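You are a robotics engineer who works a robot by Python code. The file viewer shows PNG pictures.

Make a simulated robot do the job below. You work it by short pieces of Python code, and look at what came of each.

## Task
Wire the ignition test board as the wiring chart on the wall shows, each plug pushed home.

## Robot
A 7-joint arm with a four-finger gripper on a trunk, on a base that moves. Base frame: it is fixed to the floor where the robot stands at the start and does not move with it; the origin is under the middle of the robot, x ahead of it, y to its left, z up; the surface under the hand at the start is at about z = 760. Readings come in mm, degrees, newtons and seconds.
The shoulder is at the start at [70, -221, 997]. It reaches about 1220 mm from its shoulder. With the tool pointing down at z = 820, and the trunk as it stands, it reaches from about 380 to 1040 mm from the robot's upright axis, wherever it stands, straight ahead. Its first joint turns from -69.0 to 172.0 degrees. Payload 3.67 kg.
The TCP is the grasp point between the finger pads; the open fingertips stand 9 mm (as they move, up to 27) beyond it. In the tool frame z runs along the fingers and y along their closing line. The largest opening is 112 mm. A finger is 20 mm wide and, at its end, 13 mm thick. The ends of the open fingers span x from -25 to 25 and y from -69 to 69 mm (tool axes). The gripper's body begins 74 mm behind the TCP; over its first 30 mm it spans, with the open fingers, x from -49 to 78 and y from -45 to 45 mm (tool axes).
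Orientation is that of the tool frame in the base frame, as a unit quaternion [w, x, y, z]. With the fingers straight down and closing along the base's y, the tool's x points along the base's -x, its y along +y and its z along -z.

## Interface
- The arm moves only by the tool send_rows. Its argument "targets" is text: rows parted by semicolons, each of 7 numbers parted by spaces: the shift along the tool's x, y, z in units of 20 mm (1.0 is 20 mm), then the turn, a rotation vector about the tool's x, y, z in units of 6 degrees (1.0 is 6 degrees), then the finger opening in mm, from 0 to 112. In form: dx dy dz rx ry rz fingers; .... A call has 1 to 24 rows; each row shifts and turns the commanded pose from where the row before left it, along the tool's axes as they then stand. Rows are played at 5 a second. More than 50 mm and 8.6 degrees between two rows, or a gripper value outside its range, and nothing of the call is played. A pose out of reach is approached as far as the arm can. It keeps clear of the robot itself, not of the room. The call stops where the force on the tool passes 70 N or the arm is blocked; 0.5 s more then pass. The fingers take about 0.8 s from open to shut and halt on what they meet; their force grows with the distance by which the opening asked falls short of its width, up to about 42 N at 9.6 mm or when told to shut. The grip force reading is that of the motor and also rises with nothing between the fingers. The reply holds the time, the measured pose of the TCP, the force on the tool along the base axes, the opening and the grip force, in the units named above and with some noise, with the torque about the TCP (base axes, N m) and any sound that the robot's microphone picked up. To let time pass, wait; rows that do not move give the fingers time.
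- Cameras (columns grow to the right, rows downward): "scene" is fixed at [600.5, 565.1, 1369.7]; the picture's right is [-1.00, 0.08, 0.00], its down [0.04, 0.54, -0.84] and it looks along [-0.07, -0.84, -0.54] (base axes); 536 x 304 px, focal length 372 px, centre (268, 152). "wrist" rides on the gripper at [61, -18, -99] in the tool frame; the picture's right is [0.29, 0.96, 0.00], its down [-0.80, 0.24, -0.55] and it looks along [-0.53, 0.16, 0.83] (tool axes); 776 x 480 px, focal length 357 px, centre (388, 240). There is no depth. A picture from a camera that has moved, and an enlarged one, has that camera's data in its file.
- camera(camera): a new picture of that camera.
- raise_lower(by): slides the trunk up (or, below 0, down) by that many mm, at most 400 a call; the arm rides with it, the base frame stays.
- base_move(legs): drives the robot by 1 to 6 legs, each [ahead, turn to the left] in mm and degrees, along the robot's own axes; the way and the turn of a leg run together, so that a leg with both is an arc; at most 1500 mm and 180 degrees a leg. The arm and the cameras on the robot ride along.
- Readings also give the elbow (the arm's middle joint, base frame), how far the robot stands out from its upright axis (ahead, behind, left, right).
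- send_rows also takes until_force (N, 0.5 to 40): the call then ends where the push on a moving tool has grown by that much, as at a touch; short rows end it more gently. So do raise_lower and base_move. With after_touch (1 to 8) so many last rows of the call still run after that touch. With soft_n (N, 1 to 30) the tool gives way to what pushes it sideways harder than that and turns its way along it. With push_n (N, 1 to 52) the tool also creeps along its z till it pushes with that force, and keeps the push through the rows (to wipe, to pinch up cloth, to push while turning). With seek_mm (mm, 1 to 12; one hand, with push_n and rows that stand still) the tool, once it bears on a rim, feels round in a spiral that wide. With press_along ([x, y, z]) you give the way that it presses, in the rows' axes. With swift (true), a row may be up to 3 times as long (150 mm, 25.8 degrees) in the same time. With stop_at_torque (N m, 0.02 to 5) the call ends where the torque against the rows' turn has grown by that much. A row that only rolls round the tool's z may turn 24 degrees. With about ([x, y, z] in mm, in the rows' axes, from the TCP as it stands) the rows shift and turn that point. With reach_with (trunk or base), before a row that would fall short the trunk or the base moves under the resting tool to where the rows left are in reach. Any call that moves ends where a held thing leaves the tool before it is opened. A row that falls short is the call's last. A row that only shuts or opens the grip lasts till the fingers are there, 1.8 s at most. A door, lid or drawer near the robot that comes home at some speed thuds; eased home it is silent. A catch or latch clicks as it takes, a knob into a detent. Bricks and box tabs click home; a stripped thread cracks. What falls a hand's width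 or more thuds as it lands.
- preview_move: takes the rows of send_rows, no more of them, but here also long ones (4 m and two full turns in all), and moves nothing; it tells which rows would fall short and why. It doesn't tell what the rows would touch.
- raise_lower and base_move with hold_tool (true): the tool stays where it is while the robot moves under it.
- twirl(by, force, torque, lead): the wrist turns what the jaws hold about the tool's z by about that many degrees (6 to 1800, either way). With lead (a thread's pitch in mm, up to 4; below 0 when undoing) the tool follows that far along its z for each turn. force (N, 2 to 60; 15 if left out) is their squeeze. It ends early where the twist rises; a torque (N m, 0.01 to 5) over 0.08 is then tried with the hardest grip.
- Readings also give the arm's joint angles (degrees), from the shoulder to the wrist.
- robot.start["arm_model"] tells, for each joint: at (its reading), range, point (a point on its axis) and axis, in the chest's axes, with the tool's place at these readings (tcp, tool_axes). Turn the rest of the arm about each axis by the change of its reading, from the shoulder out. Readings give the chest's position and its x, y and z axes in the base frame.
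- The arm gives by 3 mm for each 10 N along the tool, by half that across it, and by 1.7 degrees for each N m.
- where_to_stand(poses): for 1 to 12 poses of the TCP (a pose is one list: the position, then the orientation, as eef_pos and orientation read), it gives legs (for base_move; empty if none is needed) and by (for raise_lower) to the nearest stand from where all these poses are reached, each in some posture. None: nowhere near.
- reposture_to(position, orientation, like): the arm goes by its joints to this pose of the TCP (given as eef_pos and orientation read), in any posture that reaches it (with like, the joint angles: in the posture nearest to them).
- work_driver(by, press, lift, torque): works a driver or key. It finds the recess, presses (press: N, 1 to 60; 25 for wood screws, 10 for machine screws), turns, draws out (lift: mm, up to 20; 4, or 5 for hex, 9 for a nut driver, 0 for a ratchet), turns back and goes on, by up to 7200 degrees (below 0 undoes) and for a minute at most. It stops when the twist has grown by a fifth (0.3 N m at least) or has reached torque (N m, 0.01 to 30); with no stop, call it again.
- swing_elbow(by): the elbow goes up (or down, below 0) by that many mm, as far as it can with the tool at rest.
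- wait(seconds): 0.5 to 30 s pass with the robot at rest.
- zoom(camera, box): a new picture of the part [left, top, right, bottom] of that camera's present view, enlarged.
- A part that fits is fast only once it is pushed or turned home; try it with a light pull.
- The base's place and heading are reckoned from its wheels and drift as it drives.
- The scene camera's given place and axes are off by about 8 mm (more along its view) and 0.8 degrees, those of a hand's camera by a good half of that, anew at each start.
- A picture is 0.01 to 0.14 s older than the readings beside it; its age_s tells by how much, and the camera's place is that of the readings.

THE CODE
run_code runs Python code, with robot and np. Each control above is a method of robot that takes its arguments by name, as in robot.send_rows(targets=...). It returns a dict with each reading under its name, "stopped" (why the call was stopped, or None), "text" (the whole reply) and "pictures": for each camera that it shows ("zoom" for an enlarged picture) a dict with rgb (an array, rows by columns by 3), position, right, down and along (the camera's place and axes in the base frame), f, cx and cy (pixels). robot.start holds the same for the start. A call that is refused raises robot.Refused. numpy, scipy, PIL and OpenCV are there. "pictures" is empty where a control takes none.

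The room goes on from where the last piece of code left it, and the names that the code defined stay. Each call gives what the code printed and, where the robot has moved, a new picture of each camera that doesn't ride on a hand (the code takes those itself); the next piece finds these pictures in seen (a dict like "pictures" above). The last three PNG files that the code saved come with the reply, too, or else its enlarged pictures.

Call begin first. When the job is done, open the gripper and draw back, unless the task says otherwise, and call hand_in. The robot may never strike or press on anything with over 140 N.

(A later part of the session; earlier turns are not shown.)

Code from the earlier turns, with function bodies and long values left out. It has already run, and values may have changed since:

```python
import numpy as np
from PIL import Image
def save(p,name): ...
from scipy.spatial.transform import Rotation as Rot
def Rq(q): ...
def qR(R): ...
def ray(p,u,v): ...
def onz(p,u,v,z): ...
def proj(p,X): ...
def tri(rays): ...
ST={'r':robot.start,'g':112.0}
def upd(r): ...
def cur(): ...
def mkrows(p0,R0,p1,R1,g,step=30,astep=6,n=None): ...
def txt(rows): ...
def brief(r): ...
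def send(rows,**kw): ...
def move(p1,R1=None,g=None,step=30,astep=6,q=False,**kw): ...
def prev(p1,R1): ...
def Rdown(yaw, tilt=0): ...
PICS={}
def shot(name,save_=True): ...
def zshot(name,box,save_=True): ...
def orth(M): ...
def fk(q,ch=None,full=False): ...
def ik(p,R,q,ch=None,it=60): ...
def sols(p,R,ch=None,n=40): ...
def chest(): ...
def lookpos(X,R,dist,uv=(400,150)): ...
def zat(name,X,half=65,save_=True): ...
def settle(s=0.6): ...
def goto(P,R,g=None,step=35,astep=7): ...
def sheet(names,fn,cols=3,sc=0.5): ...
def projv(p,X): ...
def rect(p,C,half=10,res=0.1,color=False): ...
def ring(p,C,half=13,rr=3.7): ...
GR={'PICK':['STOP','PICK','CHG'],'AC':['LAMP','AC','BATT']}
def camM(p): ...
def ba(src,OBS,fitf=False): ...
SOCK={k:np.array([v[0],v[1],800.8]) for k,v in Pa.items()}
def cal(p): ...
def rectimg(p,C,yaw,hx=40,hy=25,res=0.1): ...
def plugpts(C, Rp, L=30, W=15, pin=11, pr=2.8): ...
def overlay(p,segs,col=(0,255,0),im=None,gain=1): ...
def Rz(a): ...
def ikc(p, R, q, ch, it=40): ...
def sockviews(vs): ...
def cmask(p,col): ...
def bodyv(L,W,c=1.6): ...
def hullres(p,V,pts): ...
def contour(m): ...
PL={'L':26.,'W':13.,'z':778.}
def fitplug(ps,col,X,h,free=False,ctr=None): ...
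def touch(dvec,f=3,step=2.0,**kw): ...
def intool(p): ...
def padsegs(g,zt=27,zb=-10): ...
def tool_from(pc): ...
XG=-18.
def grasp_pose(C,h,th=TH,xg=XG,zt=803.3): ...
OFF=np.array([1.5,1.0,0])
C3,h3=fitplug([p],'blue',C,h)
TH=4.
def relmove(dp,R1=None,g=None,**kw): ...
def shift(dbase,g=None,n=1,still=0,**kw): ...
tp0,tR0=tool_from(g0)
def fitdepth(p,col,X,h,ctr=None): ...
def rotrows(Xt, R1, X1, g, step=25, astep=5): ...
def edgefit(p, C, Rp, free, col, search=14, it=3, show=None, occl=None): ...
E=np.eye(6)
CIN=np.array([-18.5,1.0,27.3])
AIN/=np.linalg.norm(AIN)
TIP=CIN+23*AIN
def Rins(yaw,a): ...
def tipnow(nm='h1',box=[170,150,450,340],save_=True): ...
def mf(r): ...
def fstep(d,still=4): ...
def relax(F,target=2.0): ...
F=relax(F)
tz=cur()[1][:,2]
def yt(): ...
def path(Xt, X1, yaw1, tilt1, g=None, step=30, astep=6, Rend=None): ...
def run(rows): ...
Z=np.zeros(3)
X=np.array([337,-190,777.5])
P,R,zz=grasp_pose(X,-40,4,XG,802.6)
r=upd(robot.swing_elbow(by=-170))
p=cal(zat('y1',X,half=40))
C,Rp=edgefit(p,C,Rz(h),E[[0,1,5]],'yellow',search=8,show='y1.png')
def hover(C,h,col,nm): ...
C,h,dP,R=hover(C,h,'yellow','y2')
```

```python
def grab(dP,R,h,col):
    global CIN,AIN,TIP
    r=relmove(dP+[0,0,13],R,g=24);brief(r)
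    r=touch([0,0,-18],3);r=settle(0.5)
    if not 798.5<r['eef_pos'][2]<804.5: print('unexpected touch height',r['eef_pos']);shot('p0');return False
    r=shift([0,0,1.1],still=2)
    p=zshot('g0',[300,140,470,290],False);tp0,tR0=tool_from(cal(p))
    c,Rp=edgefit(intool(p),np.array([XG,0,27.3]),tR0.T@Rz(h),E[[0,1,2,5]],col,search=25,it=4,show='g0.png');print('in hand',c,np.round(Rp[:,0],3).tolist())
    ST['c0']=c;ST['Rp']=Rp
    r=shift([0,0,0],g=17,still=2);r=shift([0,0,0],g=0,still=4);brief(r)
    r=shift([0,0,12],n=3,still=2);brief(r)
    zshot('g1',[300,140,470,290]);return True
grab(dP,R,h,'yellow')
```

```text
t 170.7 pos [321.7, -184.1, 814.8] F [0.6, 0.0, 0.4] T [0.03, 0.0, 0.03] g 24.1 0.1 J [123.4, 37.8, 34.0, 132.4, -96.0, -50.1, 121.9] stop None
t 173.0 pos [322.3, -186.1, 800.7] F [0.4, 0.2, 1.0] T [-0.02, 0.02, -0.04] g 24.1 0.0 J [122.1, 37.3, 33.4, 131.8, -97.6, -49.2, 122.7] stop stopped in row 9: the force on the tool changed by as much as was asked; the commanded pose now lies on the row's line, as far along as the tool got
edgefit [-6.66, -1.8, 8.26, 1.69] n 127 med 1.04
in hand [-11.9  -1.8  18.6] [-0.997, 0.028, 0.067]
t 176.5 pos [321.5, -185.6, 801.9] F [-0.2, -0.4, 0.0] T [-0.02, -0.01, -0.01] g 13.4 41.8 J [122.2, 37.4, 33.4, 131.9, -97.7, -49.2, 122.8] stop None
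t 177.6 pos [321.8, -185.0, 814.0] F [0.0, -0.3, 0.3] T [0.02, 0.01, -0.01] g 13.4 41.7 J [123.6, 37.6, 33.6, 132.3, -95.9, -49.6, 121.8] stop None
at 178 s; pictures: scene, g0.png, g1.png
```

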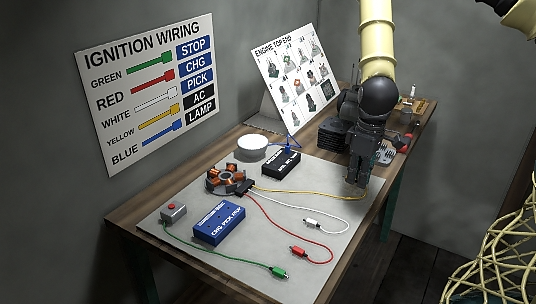

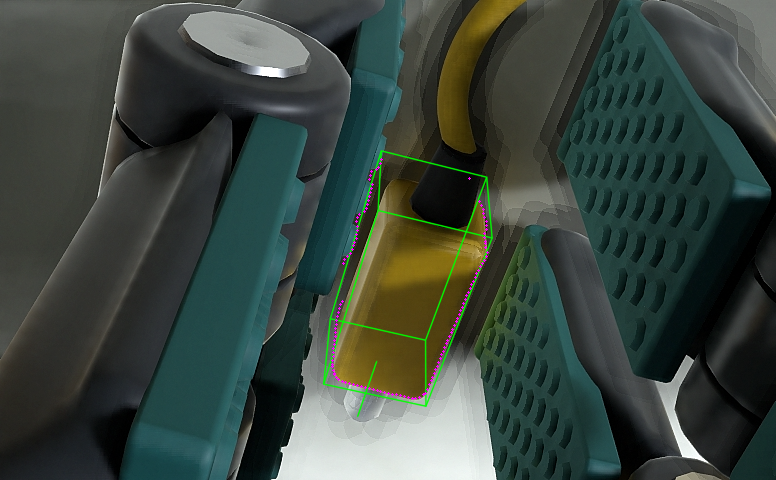

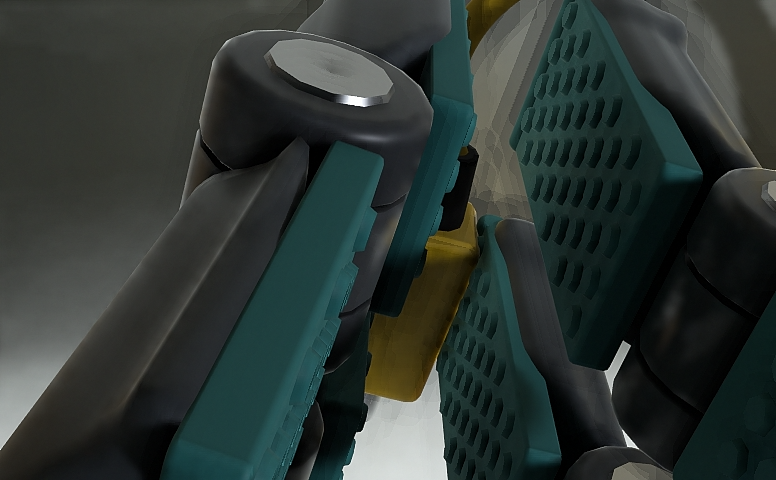

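```python
c,Rp=edgefit(intool(PICS['g0']),np.array([-18.5,0.7,27.3]),tR0.T@Rz(h3),E[[0,1,5]],'yellow',search=7,it=3);print(c)
CIN=np.array([-18.6,0.0,27.3]);TIP=CIN+23*AIN
x0=cur()[0]+cur()[1]@CIN
run(path(CIN,x0+[10,-5,60],-37,-4))
run(path(CIN,np.array([400,-210,875.]),55,0))
r=robot.zoom(camera='scene',box=[225,110,400,210]); save(r['pictures']['zoom'],'a.png')
run(path(CIN,np.array([430,-215,875.]),144,0))
r=robot.zoom(camera='scene',box=[225,110,400,210]); save(r['pictures']['zoom'],'b.png')
shot('p0');
```

```text
edgefit [-0.09, -0.11, 0.12] n 133 med 0.52
[-18.4   0.6  27.3]
t 179.3 pos [331.1, -189.5, 873.7] F [-0.7, 0.3, 0.5] T [-0.01, -0.03, 0.0] g 13.4 41.9 J [130.3, 39.3, 34.9, 132.4, -86.9, -53.0, 115.0] stop None
   elbow [190.5, -535.8, 1391.7]
t 183.5 pos [390.0, -224.7, 903.5] F [0.8, 0.0, 0.3] T [0.02, -0.02, -0.01] g 13.4 41.7 J [127.7, 46.7, 40.5, 123.7, -78.4, -60.2, 7.9] stop None
   elbow [164.5, -585.2, 1357.2]
t 187.5 pos [444.9, -227.3, 900.6] F [-1.1, -0.2, 0.7] T [0.0, 0.04, 0.01] g 13.4 42.0 J [120.4, 46.9, 48.1, 115.8, -78.3, -65.4, -85.3] stop None
   elbow [189.7, -582.5, 1316.6]
at 187 s; pictures: scene, a.png, b.png, p0.png
```

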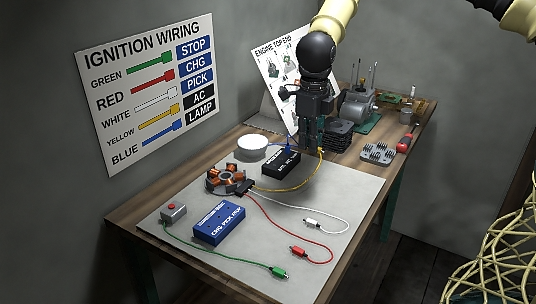

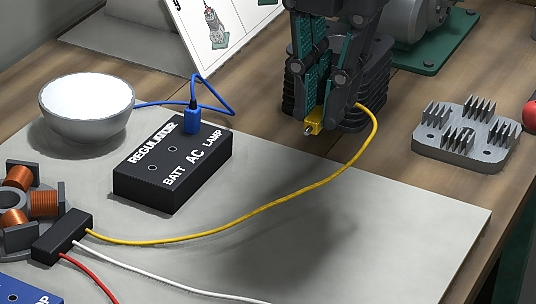

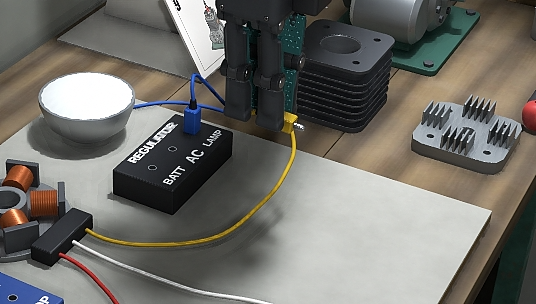

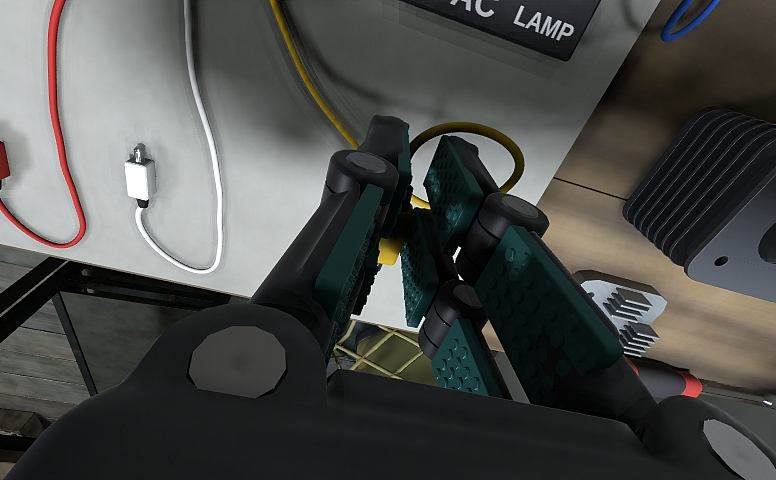

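```python
run(path(CIN,np.array([450,-235,875.]),145,45))
r=upd(robot.swing_elbow(by=80));brief(r);print(r['elbow'])
RI=Rins(145,AIN)
run(path(CIN,np.array([470,-255,875.]),145,86,Rend=RI))
r=robot.zoom(camera='scene',box=[225,110,400,210]); save(r['pictures']['zoom'],'a.png')
shot('p0');
```

```text
t 190.1 pos [445.3, -231.5, 908.1] F [-0.7, -0.1, 0.1] T [0.0, -0.01, 0.01] g 13.4 42.0 J [123.9, 35.1, 38.5, 131.4, -126.2, -78.4, -44.1] stop None
   elbow [231.5, -502.6, 1370.3]
t 191.3 pos [445.4, -232.1, 908.0] F [-0.3, 0.6, -0.6] T [0.02, 0.03, 0.0] g 13.4 42.1 J [131.5, 25.5, 28.5, 131.4, -123.6, -68.2, -36.9] stop None
[231.1, -429.8, 1441.2]
t 193.8 pos [447.9, -238.3, 895.5] F [0.4, -0.5, 0.3] T [0.02, -0.01, -0.03] g 13.4 41.8 J [119.5, 2.4, 16.4, 129.9, -137.8, -102.8, -5.4] stop None
   elbow [321.7, -233.0, 1372.1]
at 194 s; pictures: scene, a.png, p0.png
```

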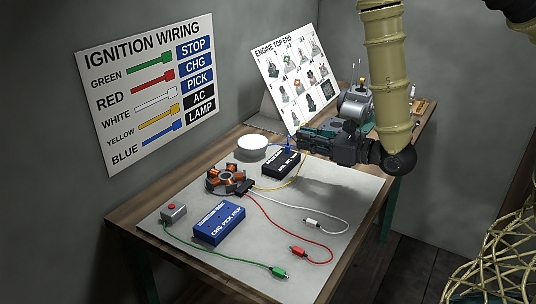

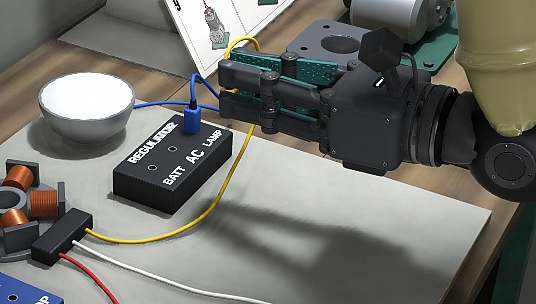

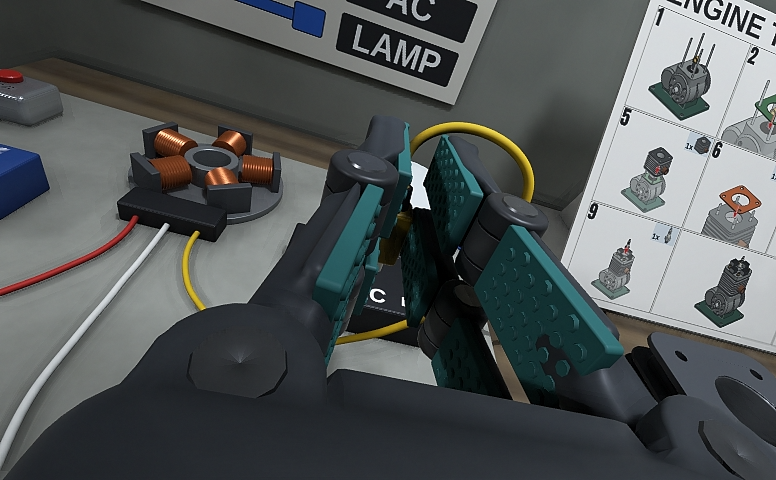

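```python
run(rotrows(TIP,RI,SOCK['AC']+[0,0,25]-OFF,0,step=10))
def look_sock(s,grp):
    p=cal(shot('p0'));tp,tR=tool_from(p);T_=tp+tR@TIP;print('tip',T_,'axis',np.round(tR@AIN,3).tolist(),'target',SOCK[s])
    p=cal(zshot('h1',[230,190,470,350],False))
    for k in GR[grp]:
        u,sc,X_=ring(p,SOCK[k],half=8);print(k,round(sc,2),X_-SOCK[k])
    a=np.linspace(0,2*np.pi,25);c=np.array([T_[0],T_[1],800.8]);pts=c+3.7*np.c_[np.cos(a),np.sin(a),0*a]
    sg=list(zip(pts[:-1:2],pts[1::2]))+plugpts(tp+tR@CIN,tR@np.array([AIN,[0,1,0],np.cross(AIN,[0,1,0])]).T,26,13,10)
    p=cal(zshot('h2',[320,220,450,330],False));Image.fromarray(overlay(p,sg,gain=1.8)).save('h2.png')
    return T_
T_=look_sock('AC','AC')
r=robot.zoom(camera='scene',box=[245,115,355,195]); save(r['pictures']['zoom'],'a.png')
```

```text
t 196.1 pos [490.7, -280.3, 868.6] F [0.2, -0.5, 1.0] T [0.03, -0.02, -0.02] g 13.4 41.7 J [118.6, -2.7, 7.0, 124.5, -139.0, -93.4, 0.0] stop None
   elbow [326.6, -194.0, 1365.4]
tip [ 514.1 -295.4  825.7] axis [0.001, -0.001, -1.0] target [ 512.4 -293.5  800.8]
LAMP 0.13 [3.  2.5 0. ]
AC 0.31 [ 1.4 -0.5  0. ]
BATT 0.03 [ 3.  -2.4  0. ]
at 196 s; pictures: scene, p0.png, h2.png, a.png
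```

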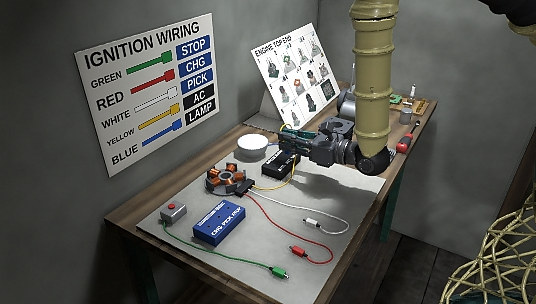

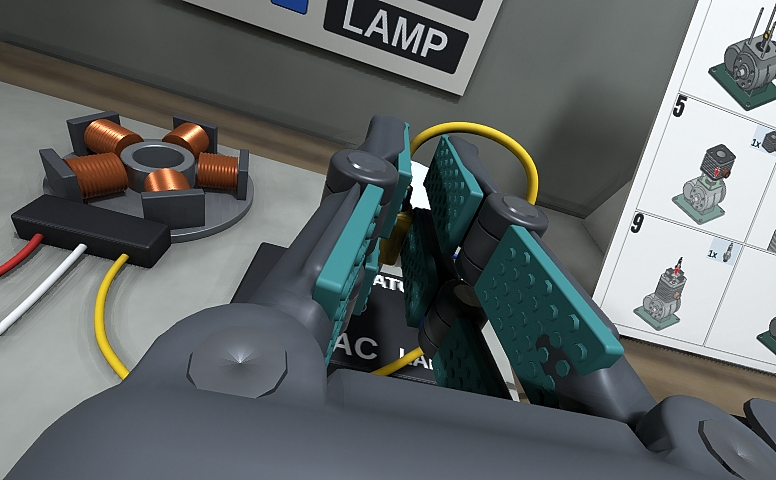

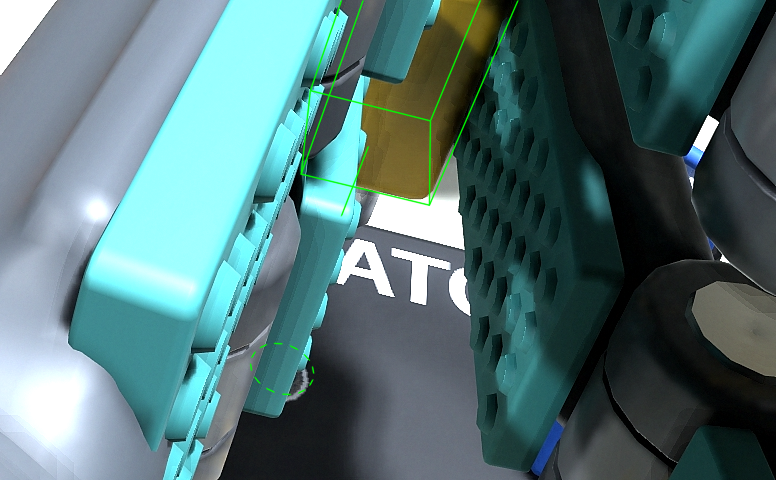

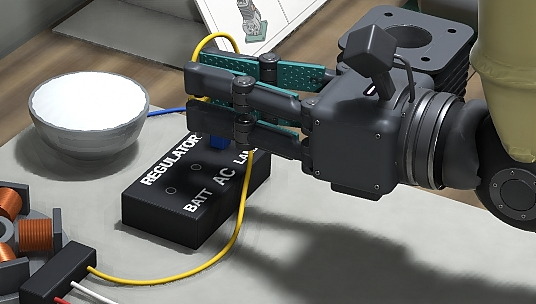

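```python
r=shift([-0.8,1.3,-19],n=6,still=3,until_force=5);brief(r);settle()
T_=look_sock('AC','AC')
r=robot.zoom(camera='scene',box=[255,125,335,185]); save(r['pictures']['zoom'],'a.png')
```

```text
t 198.1 pos [488.4, -278.9, 851.6] F [1.4, -0.3, 0.4] T [-0.03, 0.02, 0.04] g 13.4 41.9 J [116.3, -2.8, 7.1, 123.3, -139.0, -94.4, 0.5] stop None
tip [ 511.9 -293.2  808.4] axis [0.001, -0.003, -1.0] target [ 512.4 -293.5  800.8]
LAMP 0.19 [3.  2.1 0. ]
AC 0.28 [ 1.  -1.1  0. ]
BATT 0.1 [-3.  -2.4  0. ]
at 199 s; pictures: scene, p0.png, h2.png, a.png
```

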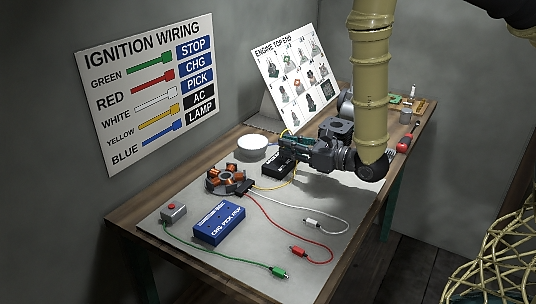

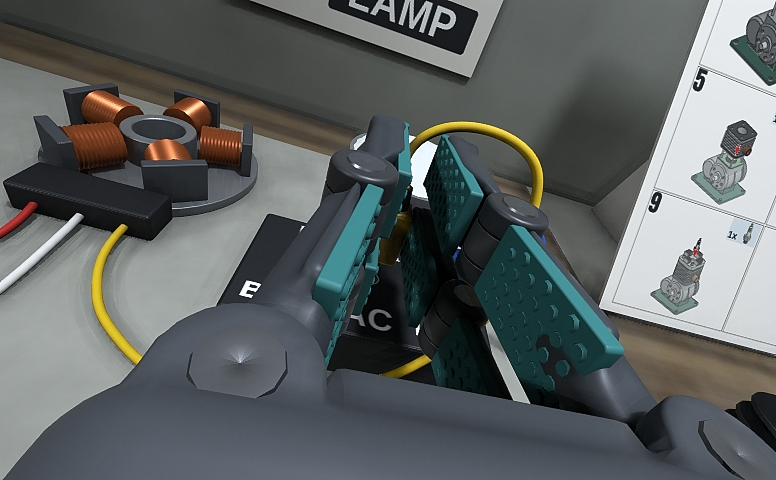

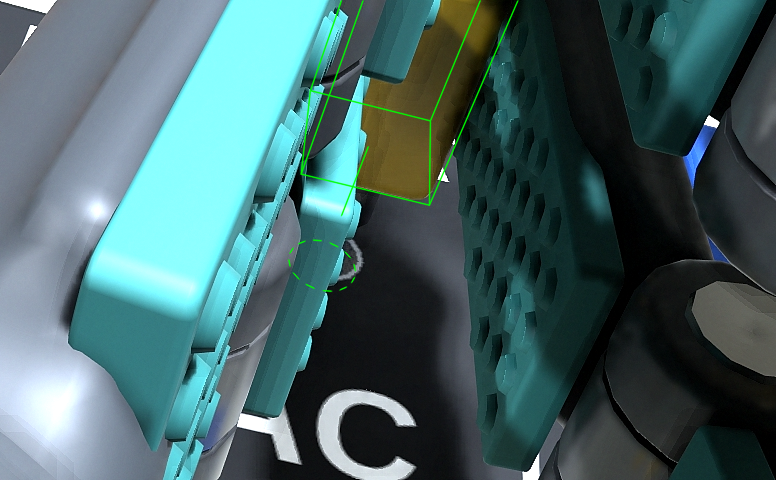

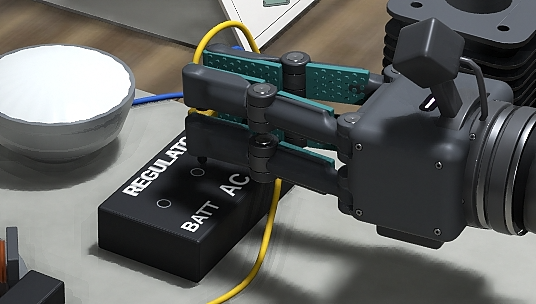

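```python
r=shift([0.6,-0.6,-2],n=1,still=2)
r=touch([0,0,-12],3.5,step=0.8);r=settle(0.5);brief(r)
F=fstep([0,0,0])
T_=look_sock('AC','AC')
```

```text
t 202.0 pos [490.6, -280.8, 842.1] F [2.2, -2.5, -0.6] T [-0.09, -0.07, -0.04] g 13.4 41.9 J [115.2, -3.0, 6.6, 122.4, -139.1, -94.5, 1.0] stop stopped in row 11: the force on the tool changed by as much as was asked; the commanded pose now lies on the row's line, as far along as the tool got
t 202.5 pos [490.6, -280.7, 842.1] F [2.5, -2.2, -0.3] T [-0.09, -0.08, 0.0] g 13.4 41.8 J [115.2, -3.0, 6.6, 122.4, -139.0, -94.5, 1.0] stop None
[0, 0, 0] pos [490.6, -280.7, 842.1] F [2.2, -2.1, -0.6] T [-0.1, -0.09, -0.05] g 13.4  
tip [ 512.9 -295.7  798.5] axis [0.003, -0.006, -1.0] target [ 512.4 -293.5  800.8]
LAMP 0.09 [-1. -3.  0.]
AC 0.22 [-2.  3.  0.]
BATT 0.49 [-0.3 -1.1  0. ]
at 204 s; pictures: scene, p0.png, h2.png
```

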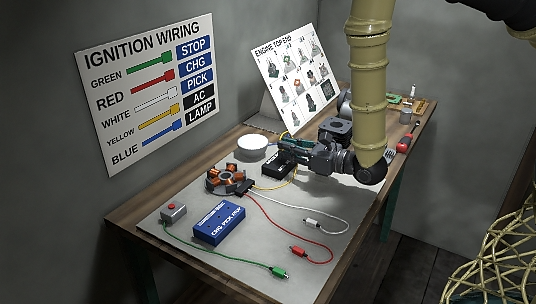

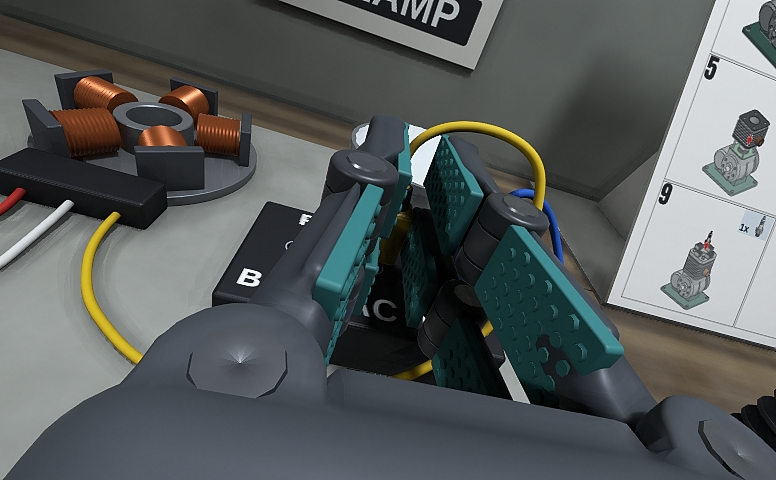

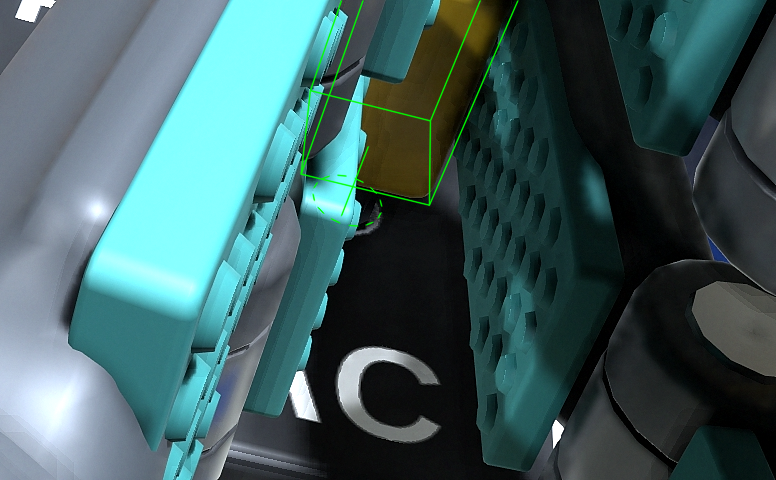

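```python
def pushhome(F,n=22,fmax=20):
    snap=False
    for i in range(n):
        F=fstep([*np.clip(F[:2]*0.11,-.45,.45),-1.0],still=3)
        snap|='snap' in ST['r']['text']
        if F[2]>fmax or (snap and F[2]>16): break
    print('snap',snap);return F
F=pushhome(F)
p,T_=tipnow('h2',[320,210,450,310])
r=robot.zoom(camera='scene',box=[255,125,335,185]); save(r['pictures']['zoom'],'a.png')
```

```text
[0.24, -0.23, -1.0] pos [491.3, -280.6, 840.7] F [1.8, -1.9, 3.2] T [-0.14, -0.16, -0.03] g 13.4  
[0.2, -0.21, -1.0] pos [491.8, -281.6, 840.0] F [2.5, -2.2, 4.4] T [-0.11, -0.16, -0.01] g 13.4  
[0.28, -0.24, -1.0] pos [492.1, -280.2, 838.6] F [0.0, -1.7, 5.5] T [-0.17, -0.16, -0.01] g 13.4  
[0.0, -0.18, -1.0] pos [492.0, -280.4, 838.1] F [0.3, 0.1, 7.2] T [-0.09, -0.13, 0.0] g 13.4  
[0.03, 0.01, -1.0] pos [491.2, -279.7, 839.1] F [0.3, 0.8, 7.8] T [-0.07, -0.16, 0.02] g 13.4  
[0.03, 0.09, -1.0] pos [491.5, -280.9, 838.4] F [0.7, 0.8, 10.0] T [-0.07, -0.19, 0.04] g 13.4  
[0.08, 0.08, -1.0] pos [491.5, -280.7, 838.1] F [0.8, -0.8, 10.4] T [-0.18, -0.23, -0.03] g 13.4  
[0.09, -0.09, -1.0] pos [491.6, -280.4, 836.0] F [0.7, -0.0, 9.0] T [-0.09, -0.21, 0.01] g 13.4  
[0.08, -0.01, -1.0] pos [491.6, -280.3, 836.0] F [0.6, -1.3, 8.2] T [-0.19, -0.17, 0.0] g 13.4  
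[0.06, -0.14, -1.0] pos [490.5, -281.1, 833.4] F [0.2, 0.2, 8.9] T [-0.13, -0.21, 0.01] g 13.4  ['heard: snap']
[0.02, 0.02, -1.0] pos [490.4, -281.1, 832.9] F [0.4, 1.3, 9.6] T [-0.09, -0.19, 0.03] g 13.4  
[0.04, 0.14, -1.0] pos [490.4, -281.1, 832.9] F [-0.0, 1.0, 10.7] T [-0.08, -0.2, 0.04] g 13.4  
[-0.01, 0.12, -1.0] pos [490.6, -279.7, 833.3] F [-0.4, 1.3, 16.6] T [-0.17, -0.28, 0.01] g 13.4  
snap True
tip [ 513.9 -294.7  790.7] axis [0.014, -0.008, -1.0] by reading [ 512.4 -294.9  790.2]
at 215 s; pictures: scene, h2.png, a.png
```

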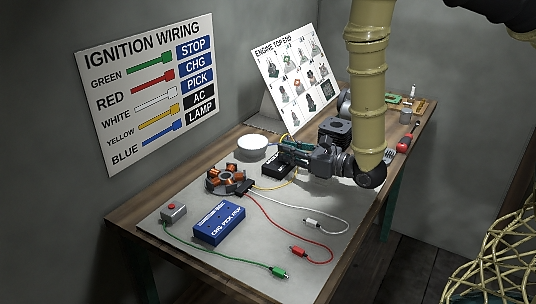

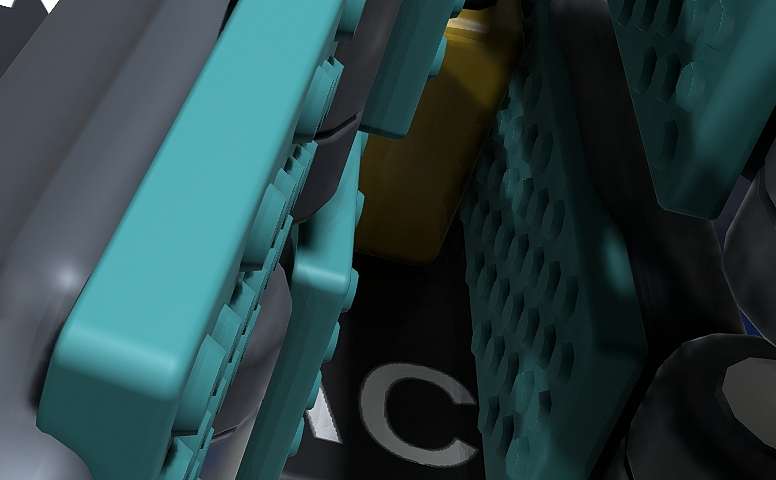

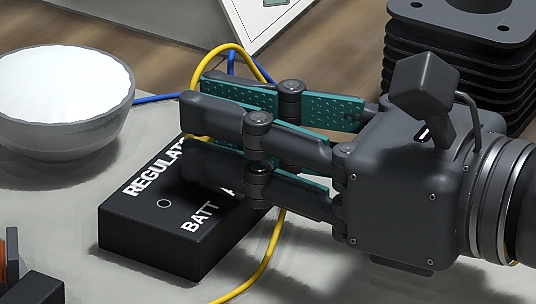

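```python
F=relax(F)
r=shift([0,0,0],g=20,still=4);brief(r)
tz=cur()[1][:,2]
r=shift(-tz*25+[0,0,1],n=5,still=2,until_force=4);brief(r)
r=robot.zoom(camera='scene',box=[245,115,355,195]); save(r['pictures']['zoom'],'a.png')
r=shift(-tz*40+[0,0,4],n=6,still=2,until_force=4);brief(r)
shot('p0')
r=robot.zoom(camera='scene',box=[245,115,355,195]); save(r['pictures']['zoom'],'b.png')
```

```text
[-0.04, 0.1, 4.0] pos [490.9, -279.9, 833.5] F [1.4, 0.9, 5.9] T [-0.05, -0.13, 0.03] g 13.4  
[0.11, 0.08, 1.18] pos [491.0, -279.8, 833.6] F [0.2, -1.6, 1.8] T [-0.07, -0.02, 0.02] g 13.4  
t 218.5 pos [491.6, -280.1, 831.8] F [0.6, -0.1, 0.0] T [0.0, 0.02, -0.03] g 19.9 0.1 J [114.3, -3.4, 6.3, 121.7, -138.9, -94.4, 1.4] stop None
t 220.1 pos [471.1, -264.5, 836.4] F [-0.2, -0.5, -0.5] T [0.04, -0.04, 0.0] g 19.9 0.0 J [114.4, -4.1, 8.0, 124.0, -137.3, -96.7, 2.2] stop None
t 222.3 pos [437.7, -245.0, 841.5] F [-0.4, 0.4, -0.8] T [0.0, 0.01, -0.03] g 19.9 0.1 J [114.5, -5.5, 10.6, 127.5, -134.4, -100.2, 3.7] stop None
at 222 s; pictures: scene, a.png, p0.png, b.png
```

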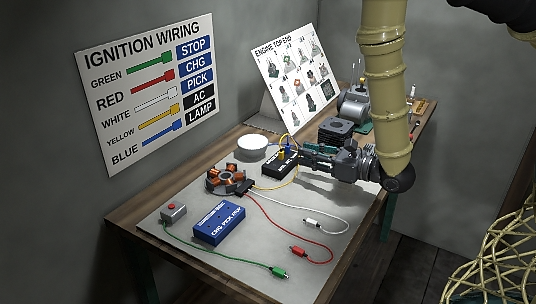

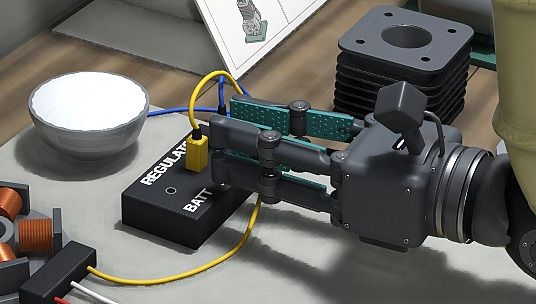

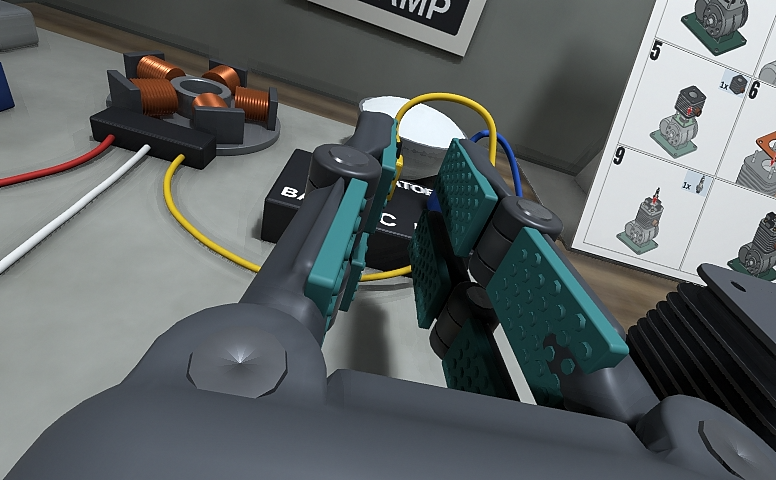

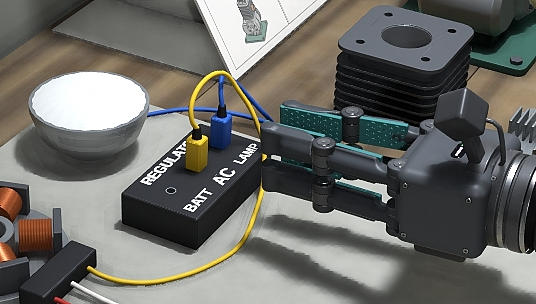

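```python
r=shift(-tz*15+[0,0,5],n=2,still=1,until_force=4)
r=shift([0,0,60],n=5,still=1,until_force=4);brief(r)
run(path(Z,np.array([450,-180,940.]),140,50,g=60))
r=upd(robot.swing_elbow(by=-120));brief(r);print(r['elbow'])
run(path(Z,np.array([480,-60,930.]),90,0))
X=np.array([508.5,27.3,777.3]);P,R,zz=grasp_pose(X,-40.5,4,XG,802.2)
run(path(Z,P+[0,0,80],-40.5,-4))
shot('p0');
```

```text
t 226.3 pos [427.6, -234.2, 909.4] F [-0.3, -0.2, -0.4] T [0.03, -0.01, -0.04] g 19.9 0.2 J [123.2, -6.9, 12.4, 133.0, -131.7, -97.4, 2.7] stop None
t 228.7 pos [448.8, -181.1, 939.2] F [0.2, -0.3, 0.3] T [0.0, 0.02, -0.01] g 59.8 0.0 J [137.7, 7.5, 25.3, 129.5, -113.2, -63.2, -25.9] stop None
   elbow [226.8, -273.8, 1509.3]
t 230.4 pos [447.4, -180.0, 939.8] F [-0.8, 0.0, -0.1] T [0.02, 0.0, -0.01] g 59.8 0.0 J [123.2, 27.8, 44.0, 129.5, -120.2, -86.9, -38.2] stop None
[261.4, -443.1, 1385.2]
t 233.9 pos [480.5, -61.6, 928.9] F [-0.3, 0.5, 1.0] T [0.0, -0.02, 0.03] g 59.8 0.0 J [110.7, 32.6, 63.6, 107.8, -77.2, -71.1, -20.9] stop None
   elbow [287.8, -475.1, 1299.2]
t 239.4 pos [493.4, 39.8, 882.4] F [0.5, 0.2, 0.3] T [0.0, -0.03, 0.02] g 59.8 0.1 J [113.7, 16.3, 54.3, 101.9, -74.7, -60.7, 115.5] stop None
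   elbow [322.8, -341.3, 1339.4]
at 239 s; pictures: scene, p0.png
```

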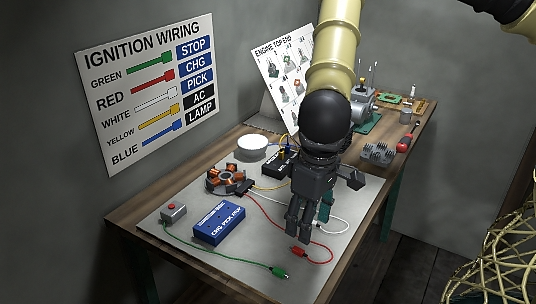

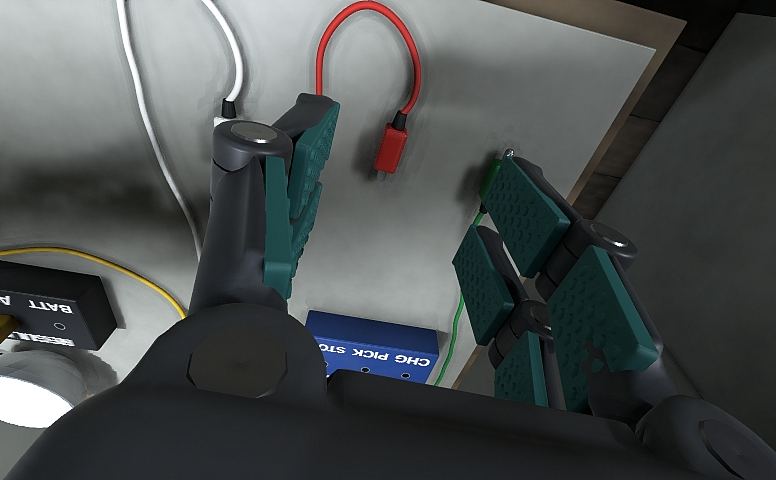

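```python
p=cal(zat('y1',X,half=40,save_=False));C,h=fitplug([p],'red',X,-40)
C,h,dP,R=hover(C,h,'red','y2')
```

```text
red [508.05, 26.86, -40.74] med 0.39
t 241.0 pos [492.6, 40.2, 828.7] F [0.2, 0.1, 0.1] T [0.03, -0.02, -0.04] g 44.0 0.0 J [110.4, 15.0, 52.1, 101.1, -77.9, -57.5, 117.2] stop None
edgefit [-1.58, 1.82, 0.34] n 182 med 1.0
plug [508.   29.3 777.3] -40.40239715080471 needed [ -0.6   0.2 -26.2]
at 241 s; pictures: scene, y2.png, p0.png
```

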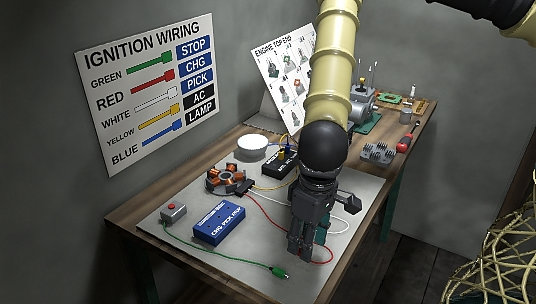

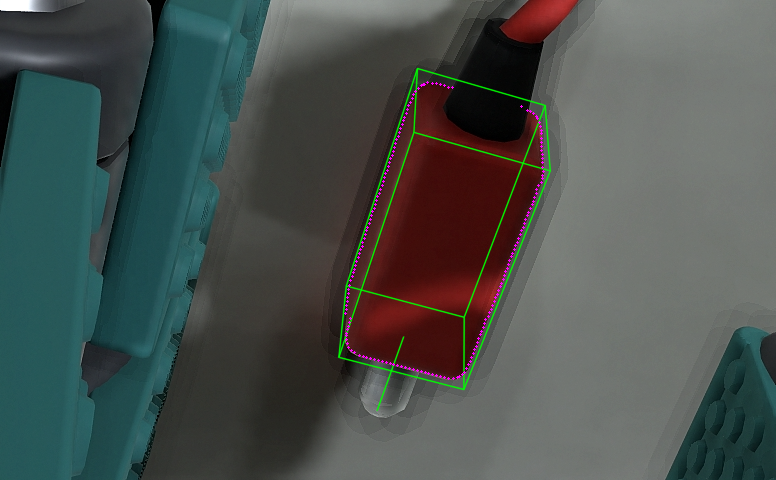

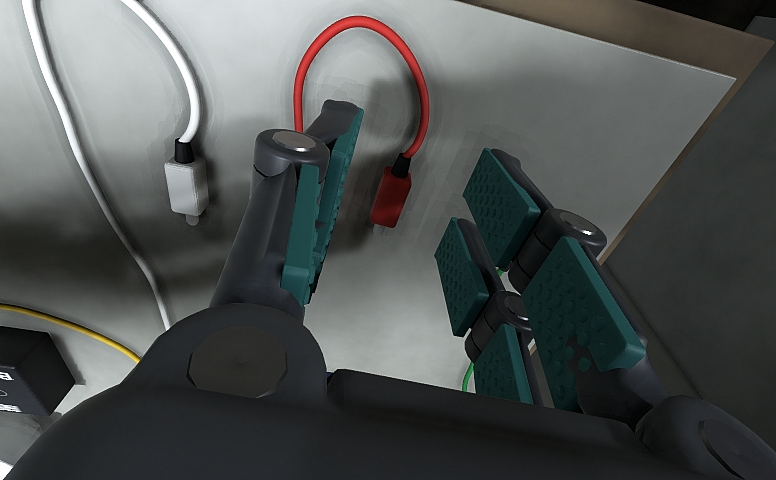

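```python
def grab(dP,R,h,col):
    r=relmove(dP+[0,0,13],R,g=24);brief(r)
    r=touch([0,0,-18],3);r=settle(0.5)
    if not 798.5<r['eef_pos'][2]<804.5: print('unexpected touch height',r['eef_pos']);shot('p0');return False
    r=shift([0,0,1.1],still=2)
    p=zshot('g0',[300,140,470,290],False);tp0,tR0=tool_from(cal(p))
    c,Rp=edgefit(intool(p),np.array([-18.4,0.6,27.3]),tR0.T@Rz(h),E[[0,1,5]],col,search=12,it=4,show='g0.png');print('in hand',c,np.round(Rp[:,0],3).tolist())
    ST['c0']=c;ST['Rp']=Rp
    r=shift([0,0,0],g=17,still=2);r=shift([0,0,0],g=0,still=4);brief(r)
    r=shift([0,0,12],n=3,still=2);brief(r)
    zshot('g1',[300,140,470,290]);return True
grab(dP,R,h,'red')
```

```text
t 242.5 pos [492.4, 40.8, 815.8] F [1.4, -0.2, -0.1] T [-0.01, -0.01, 0.0] g 24.0 0.0 J [109.3, 14.8, 51.9, 100.7, -79.0, -57.4, 118.0] stop None
t 244.9 pos [491.8, 40.6, 800.8] F [0.4, 0.1, 2.2] T [0.03, 0.04, 0.01] g 24.0 0.0 J [108.6, 14.2, 50.9, 100.3, -79.5, -56.2, 118.3] stop stopped in row 9: the force on the tool changed by as much as was asked; the commanded pose now lies on the row's line, as far along as the tool got
edgefit [0.16, 0.51, -0.46] n 133 med 0.75
in hand [-18.6   1.1  27.3] [-0.998, -0.002, 0.071]
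t 248.5 pos [491.3, 40.1, 801.9] F [0.3, 0.5, 1.2] T [-0.02, -0.01, -0.01] g 12.8 41.7 J [108.7, 14.2, 50.9, 100.5, -79.4, -56.2, 118.3] stop None
t 249.7 pos [490.8, 40.1, 814.8] F [-0.6, -1.0, -0.1] T [0.03, 0.01, -0.01] g 12.8 41.9 J [109.7, 14.4, 51.1, 100.8, -78.4, -56.6, 117.9] stop None
at 250 s; pictures: scene, g0.png, g1.png
```

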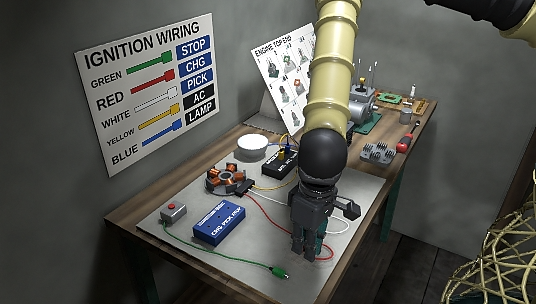

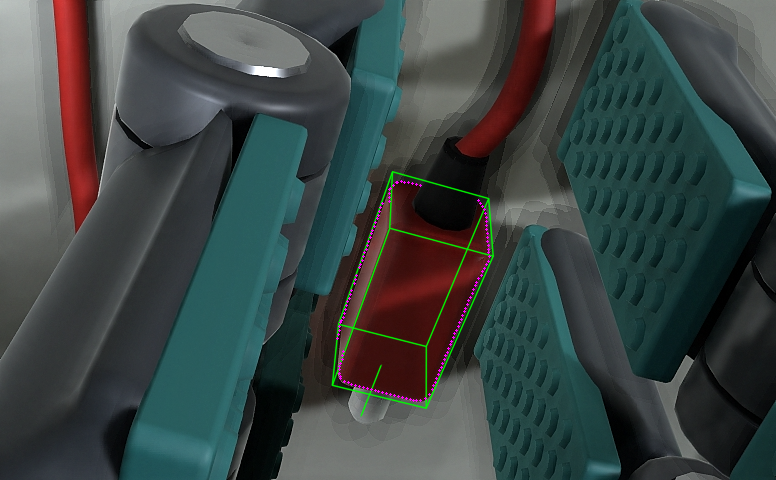

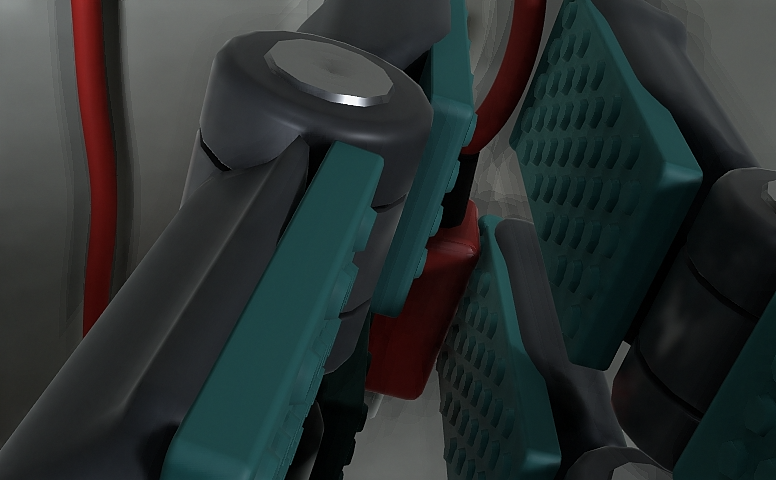

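```python
x0=cur()[0]+cur()[1]@CIN
run(path(CIN,x0+[0,0,70],-40,-4))
run(path(CIN,np.array([520,30,880.]),55,0))
run(path(CIN,np.array([550,40,880.]),144,0))
r=robot.zoom(camera='scene',box=[170,140,400,290]); save(r['pictures']['zoom'],'a.png')
shot('p0');
```

```text
t 251.3 pos [492.8, 39.6, 883.7] F [-0.1, 0.0, -0.5] T [-0.02, -0.01, -0.04] g 12.8 42.1 J [114.1, 16.3, 54.0, 102.1, -74.4, -60.6, 115.2] stop None
   elbow [322.6, -340.4, 1342.9]
t 255.5 pos [510.3, 15.7, 907.5] F [0.1, -0.3, -0.2] T [-0.02, -0.01, 0.0] g 12.8 41.7 J [108.5, 23.2, 63.3, 100.1, -75.7, -68.6, 15.1] stop None
   elbow [321.4, -398.7, 1295.4]
t 259.5 pos [563.8, 28.4, 907.1] F [0.4, -0.3, 0.2] T [0.01, -0.01, 0.0] g 12.8 41.7 J [102.7, 21.5, 69.9, 91.0, -78.0, -74.8, -78.1] stop None
   elbow [340.0, -379.4, 1249.3]
at 259 s; pictures: scene, a.png, p0.png
```

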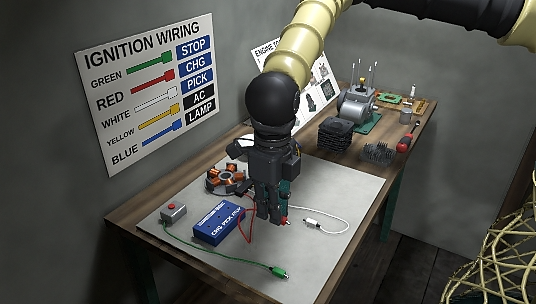

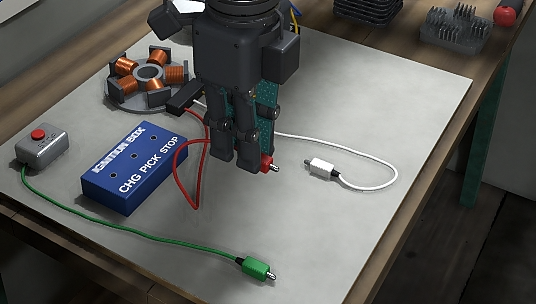

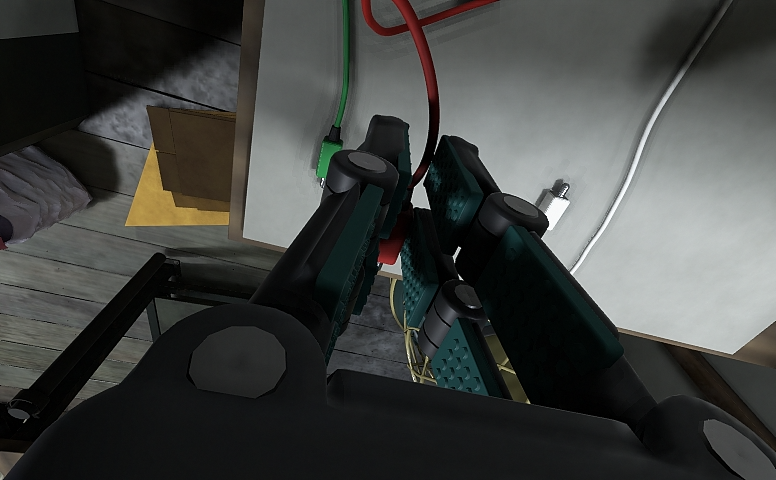

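```python
run(path(CIN,np.array([570,35,880.]),147,45))
r=upd(robot.swing_elbow(by=60));brief(r);print(r['elbow'])
RI=Rins(148,AIN)
run(path(CIN,np.array([610,25,885.]),148,86,Rend=RI))
r=robot.zoom(camera='scene',box=[150,140,380,290]); save(r['pictures']['zoom'],'a.png')
shot('p0');
```

```text
t 262.1 pos [563.7, 38.8, 913.8] F [0.4, -0.4, 0.2] T [-0.02, 0.01, 0.0] g 12.8 42.3 J [112.2, 8.4, 54.5, 102.7, -112.4, -81.4, -49.4] stop None
   elbow [340.7, -268.3, 1331.8]
t 263.2 pos [565.2, 37.0, 912.2] F [0.9, -0.1, 0.7] T [-0.01, -0.03, 0.0] g 12.8 41.7 J [118.3, 3.7, 47.2, 102.8, -106.9, -73.6, -46.7] stop None
[322.9, -227.8, 1375.7]
t 265.7 pos [587.4, 40.2, 905.4] F [-0.6, -0.5, -0.5] T [-0.01, 0.03, -0.02] g 12.8 41.5 J [115.1, -14.4, 31.3, 99.1, -125.2, -95.2, -26.3] stop None
   elbow [319.1, -76.1, 1338.6]
at 266 s; pictures: scene, a.png, p0.png
```

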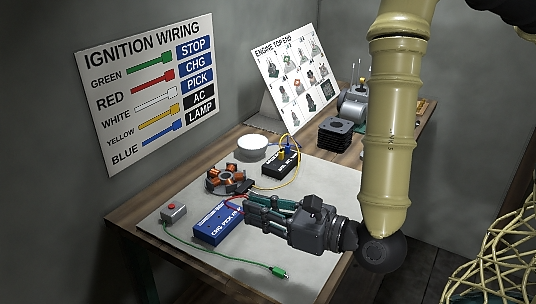

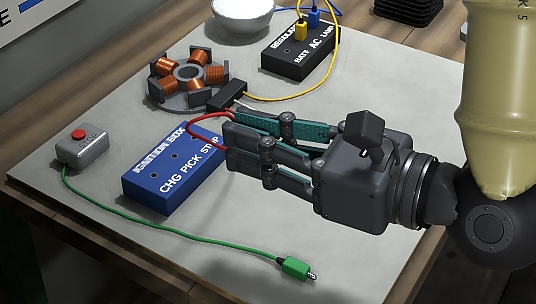

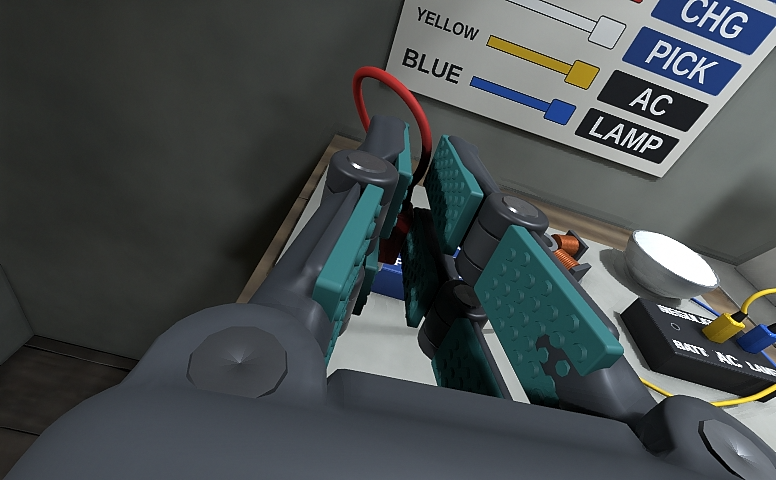

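```python
run(rotrows(TIP,RI,SOCK['CHG']+[0,0,45]-OFF,0,step=12))
r=robot.zoom(camera='scene',box=[160,150,300,260]); save(r['pictures']['zoom'],'a.png')
shot('p0');
```

```text
t 268.7 pos [672.6, -24.3, 890.0] F [0.4, -0.4, 0.0] T [0.01, -0.03, 0.0] g 12.8 41.6 J [112.0, -10.4, 25.2, 91.6, -130.7, -87.2, -28.6] stop None
   elbow [337.9, -113.8, 1315.0]
at 269 s; pictures: scene, a.png, p0.png
```

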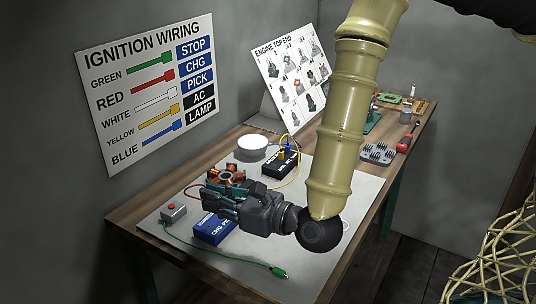

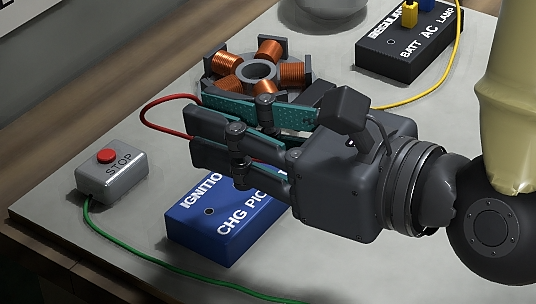

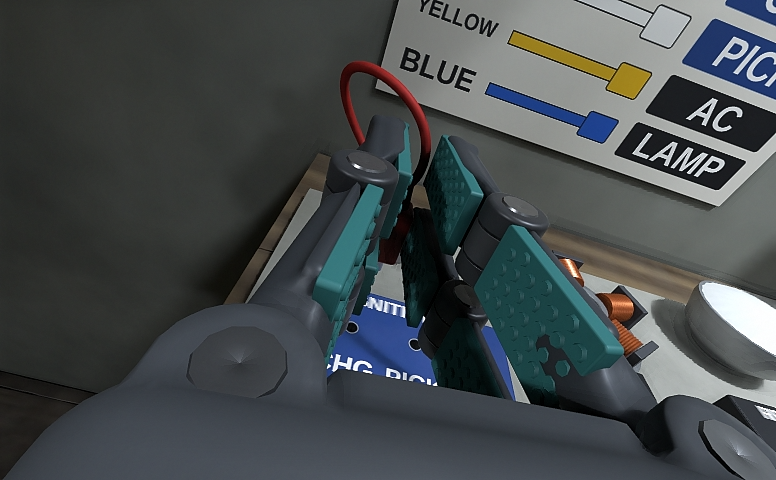

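```python
CIN=np.array([-18.6,0.0,27.3]);TIP=CIN+23*AIN
T_=look_sock('CHG','PICK')
d=SOCK['CHG']+[0,0,15]-T_;print(d)
r=shift(d,n=8,still=3,until_force=5);brief(r);settle()
T_=look_sock('CHG','PICK')
r=robot.zoom(camera='scene',box=[170,170,270,250]); save(r['pictures']['zoom'],'a.png')
```

```text
tip [697.  -36.5 846.4] axis [0.003, -0.0, -1.0] target [697.4 -37.2 800.8]
STOP 0.08 [3. 3. 0.]
PICK 0.59 [ 0.5 -0.1  0. ]
CHG 0.77 [ 0.8 -0.   0. ]
[  0.4  -0.7 -30.6]
t 271.0 pos [674.6, -26.4, 860.5] F [0.3, 0.4, 0.3] T [0.01, 0.0, -0.01] g 12.8 41.7 J [109.2, -11.0, 24.0, 89.7, -131.4, -87.3, -27.4] stop None
tip [698.5 -37.6 816.6] axis [0.004, -0.001, -1.0] target [697.4 -37.2 800.8]
STOP 0.07 [0.9 3.  0. ]
PICK 0.16 [-2.4 -0.3  0. ]
CHG 0.32 [1.4 0.5 0. ]
at 272 s; pictures: scene, p0.png, h2.png, a.png
```

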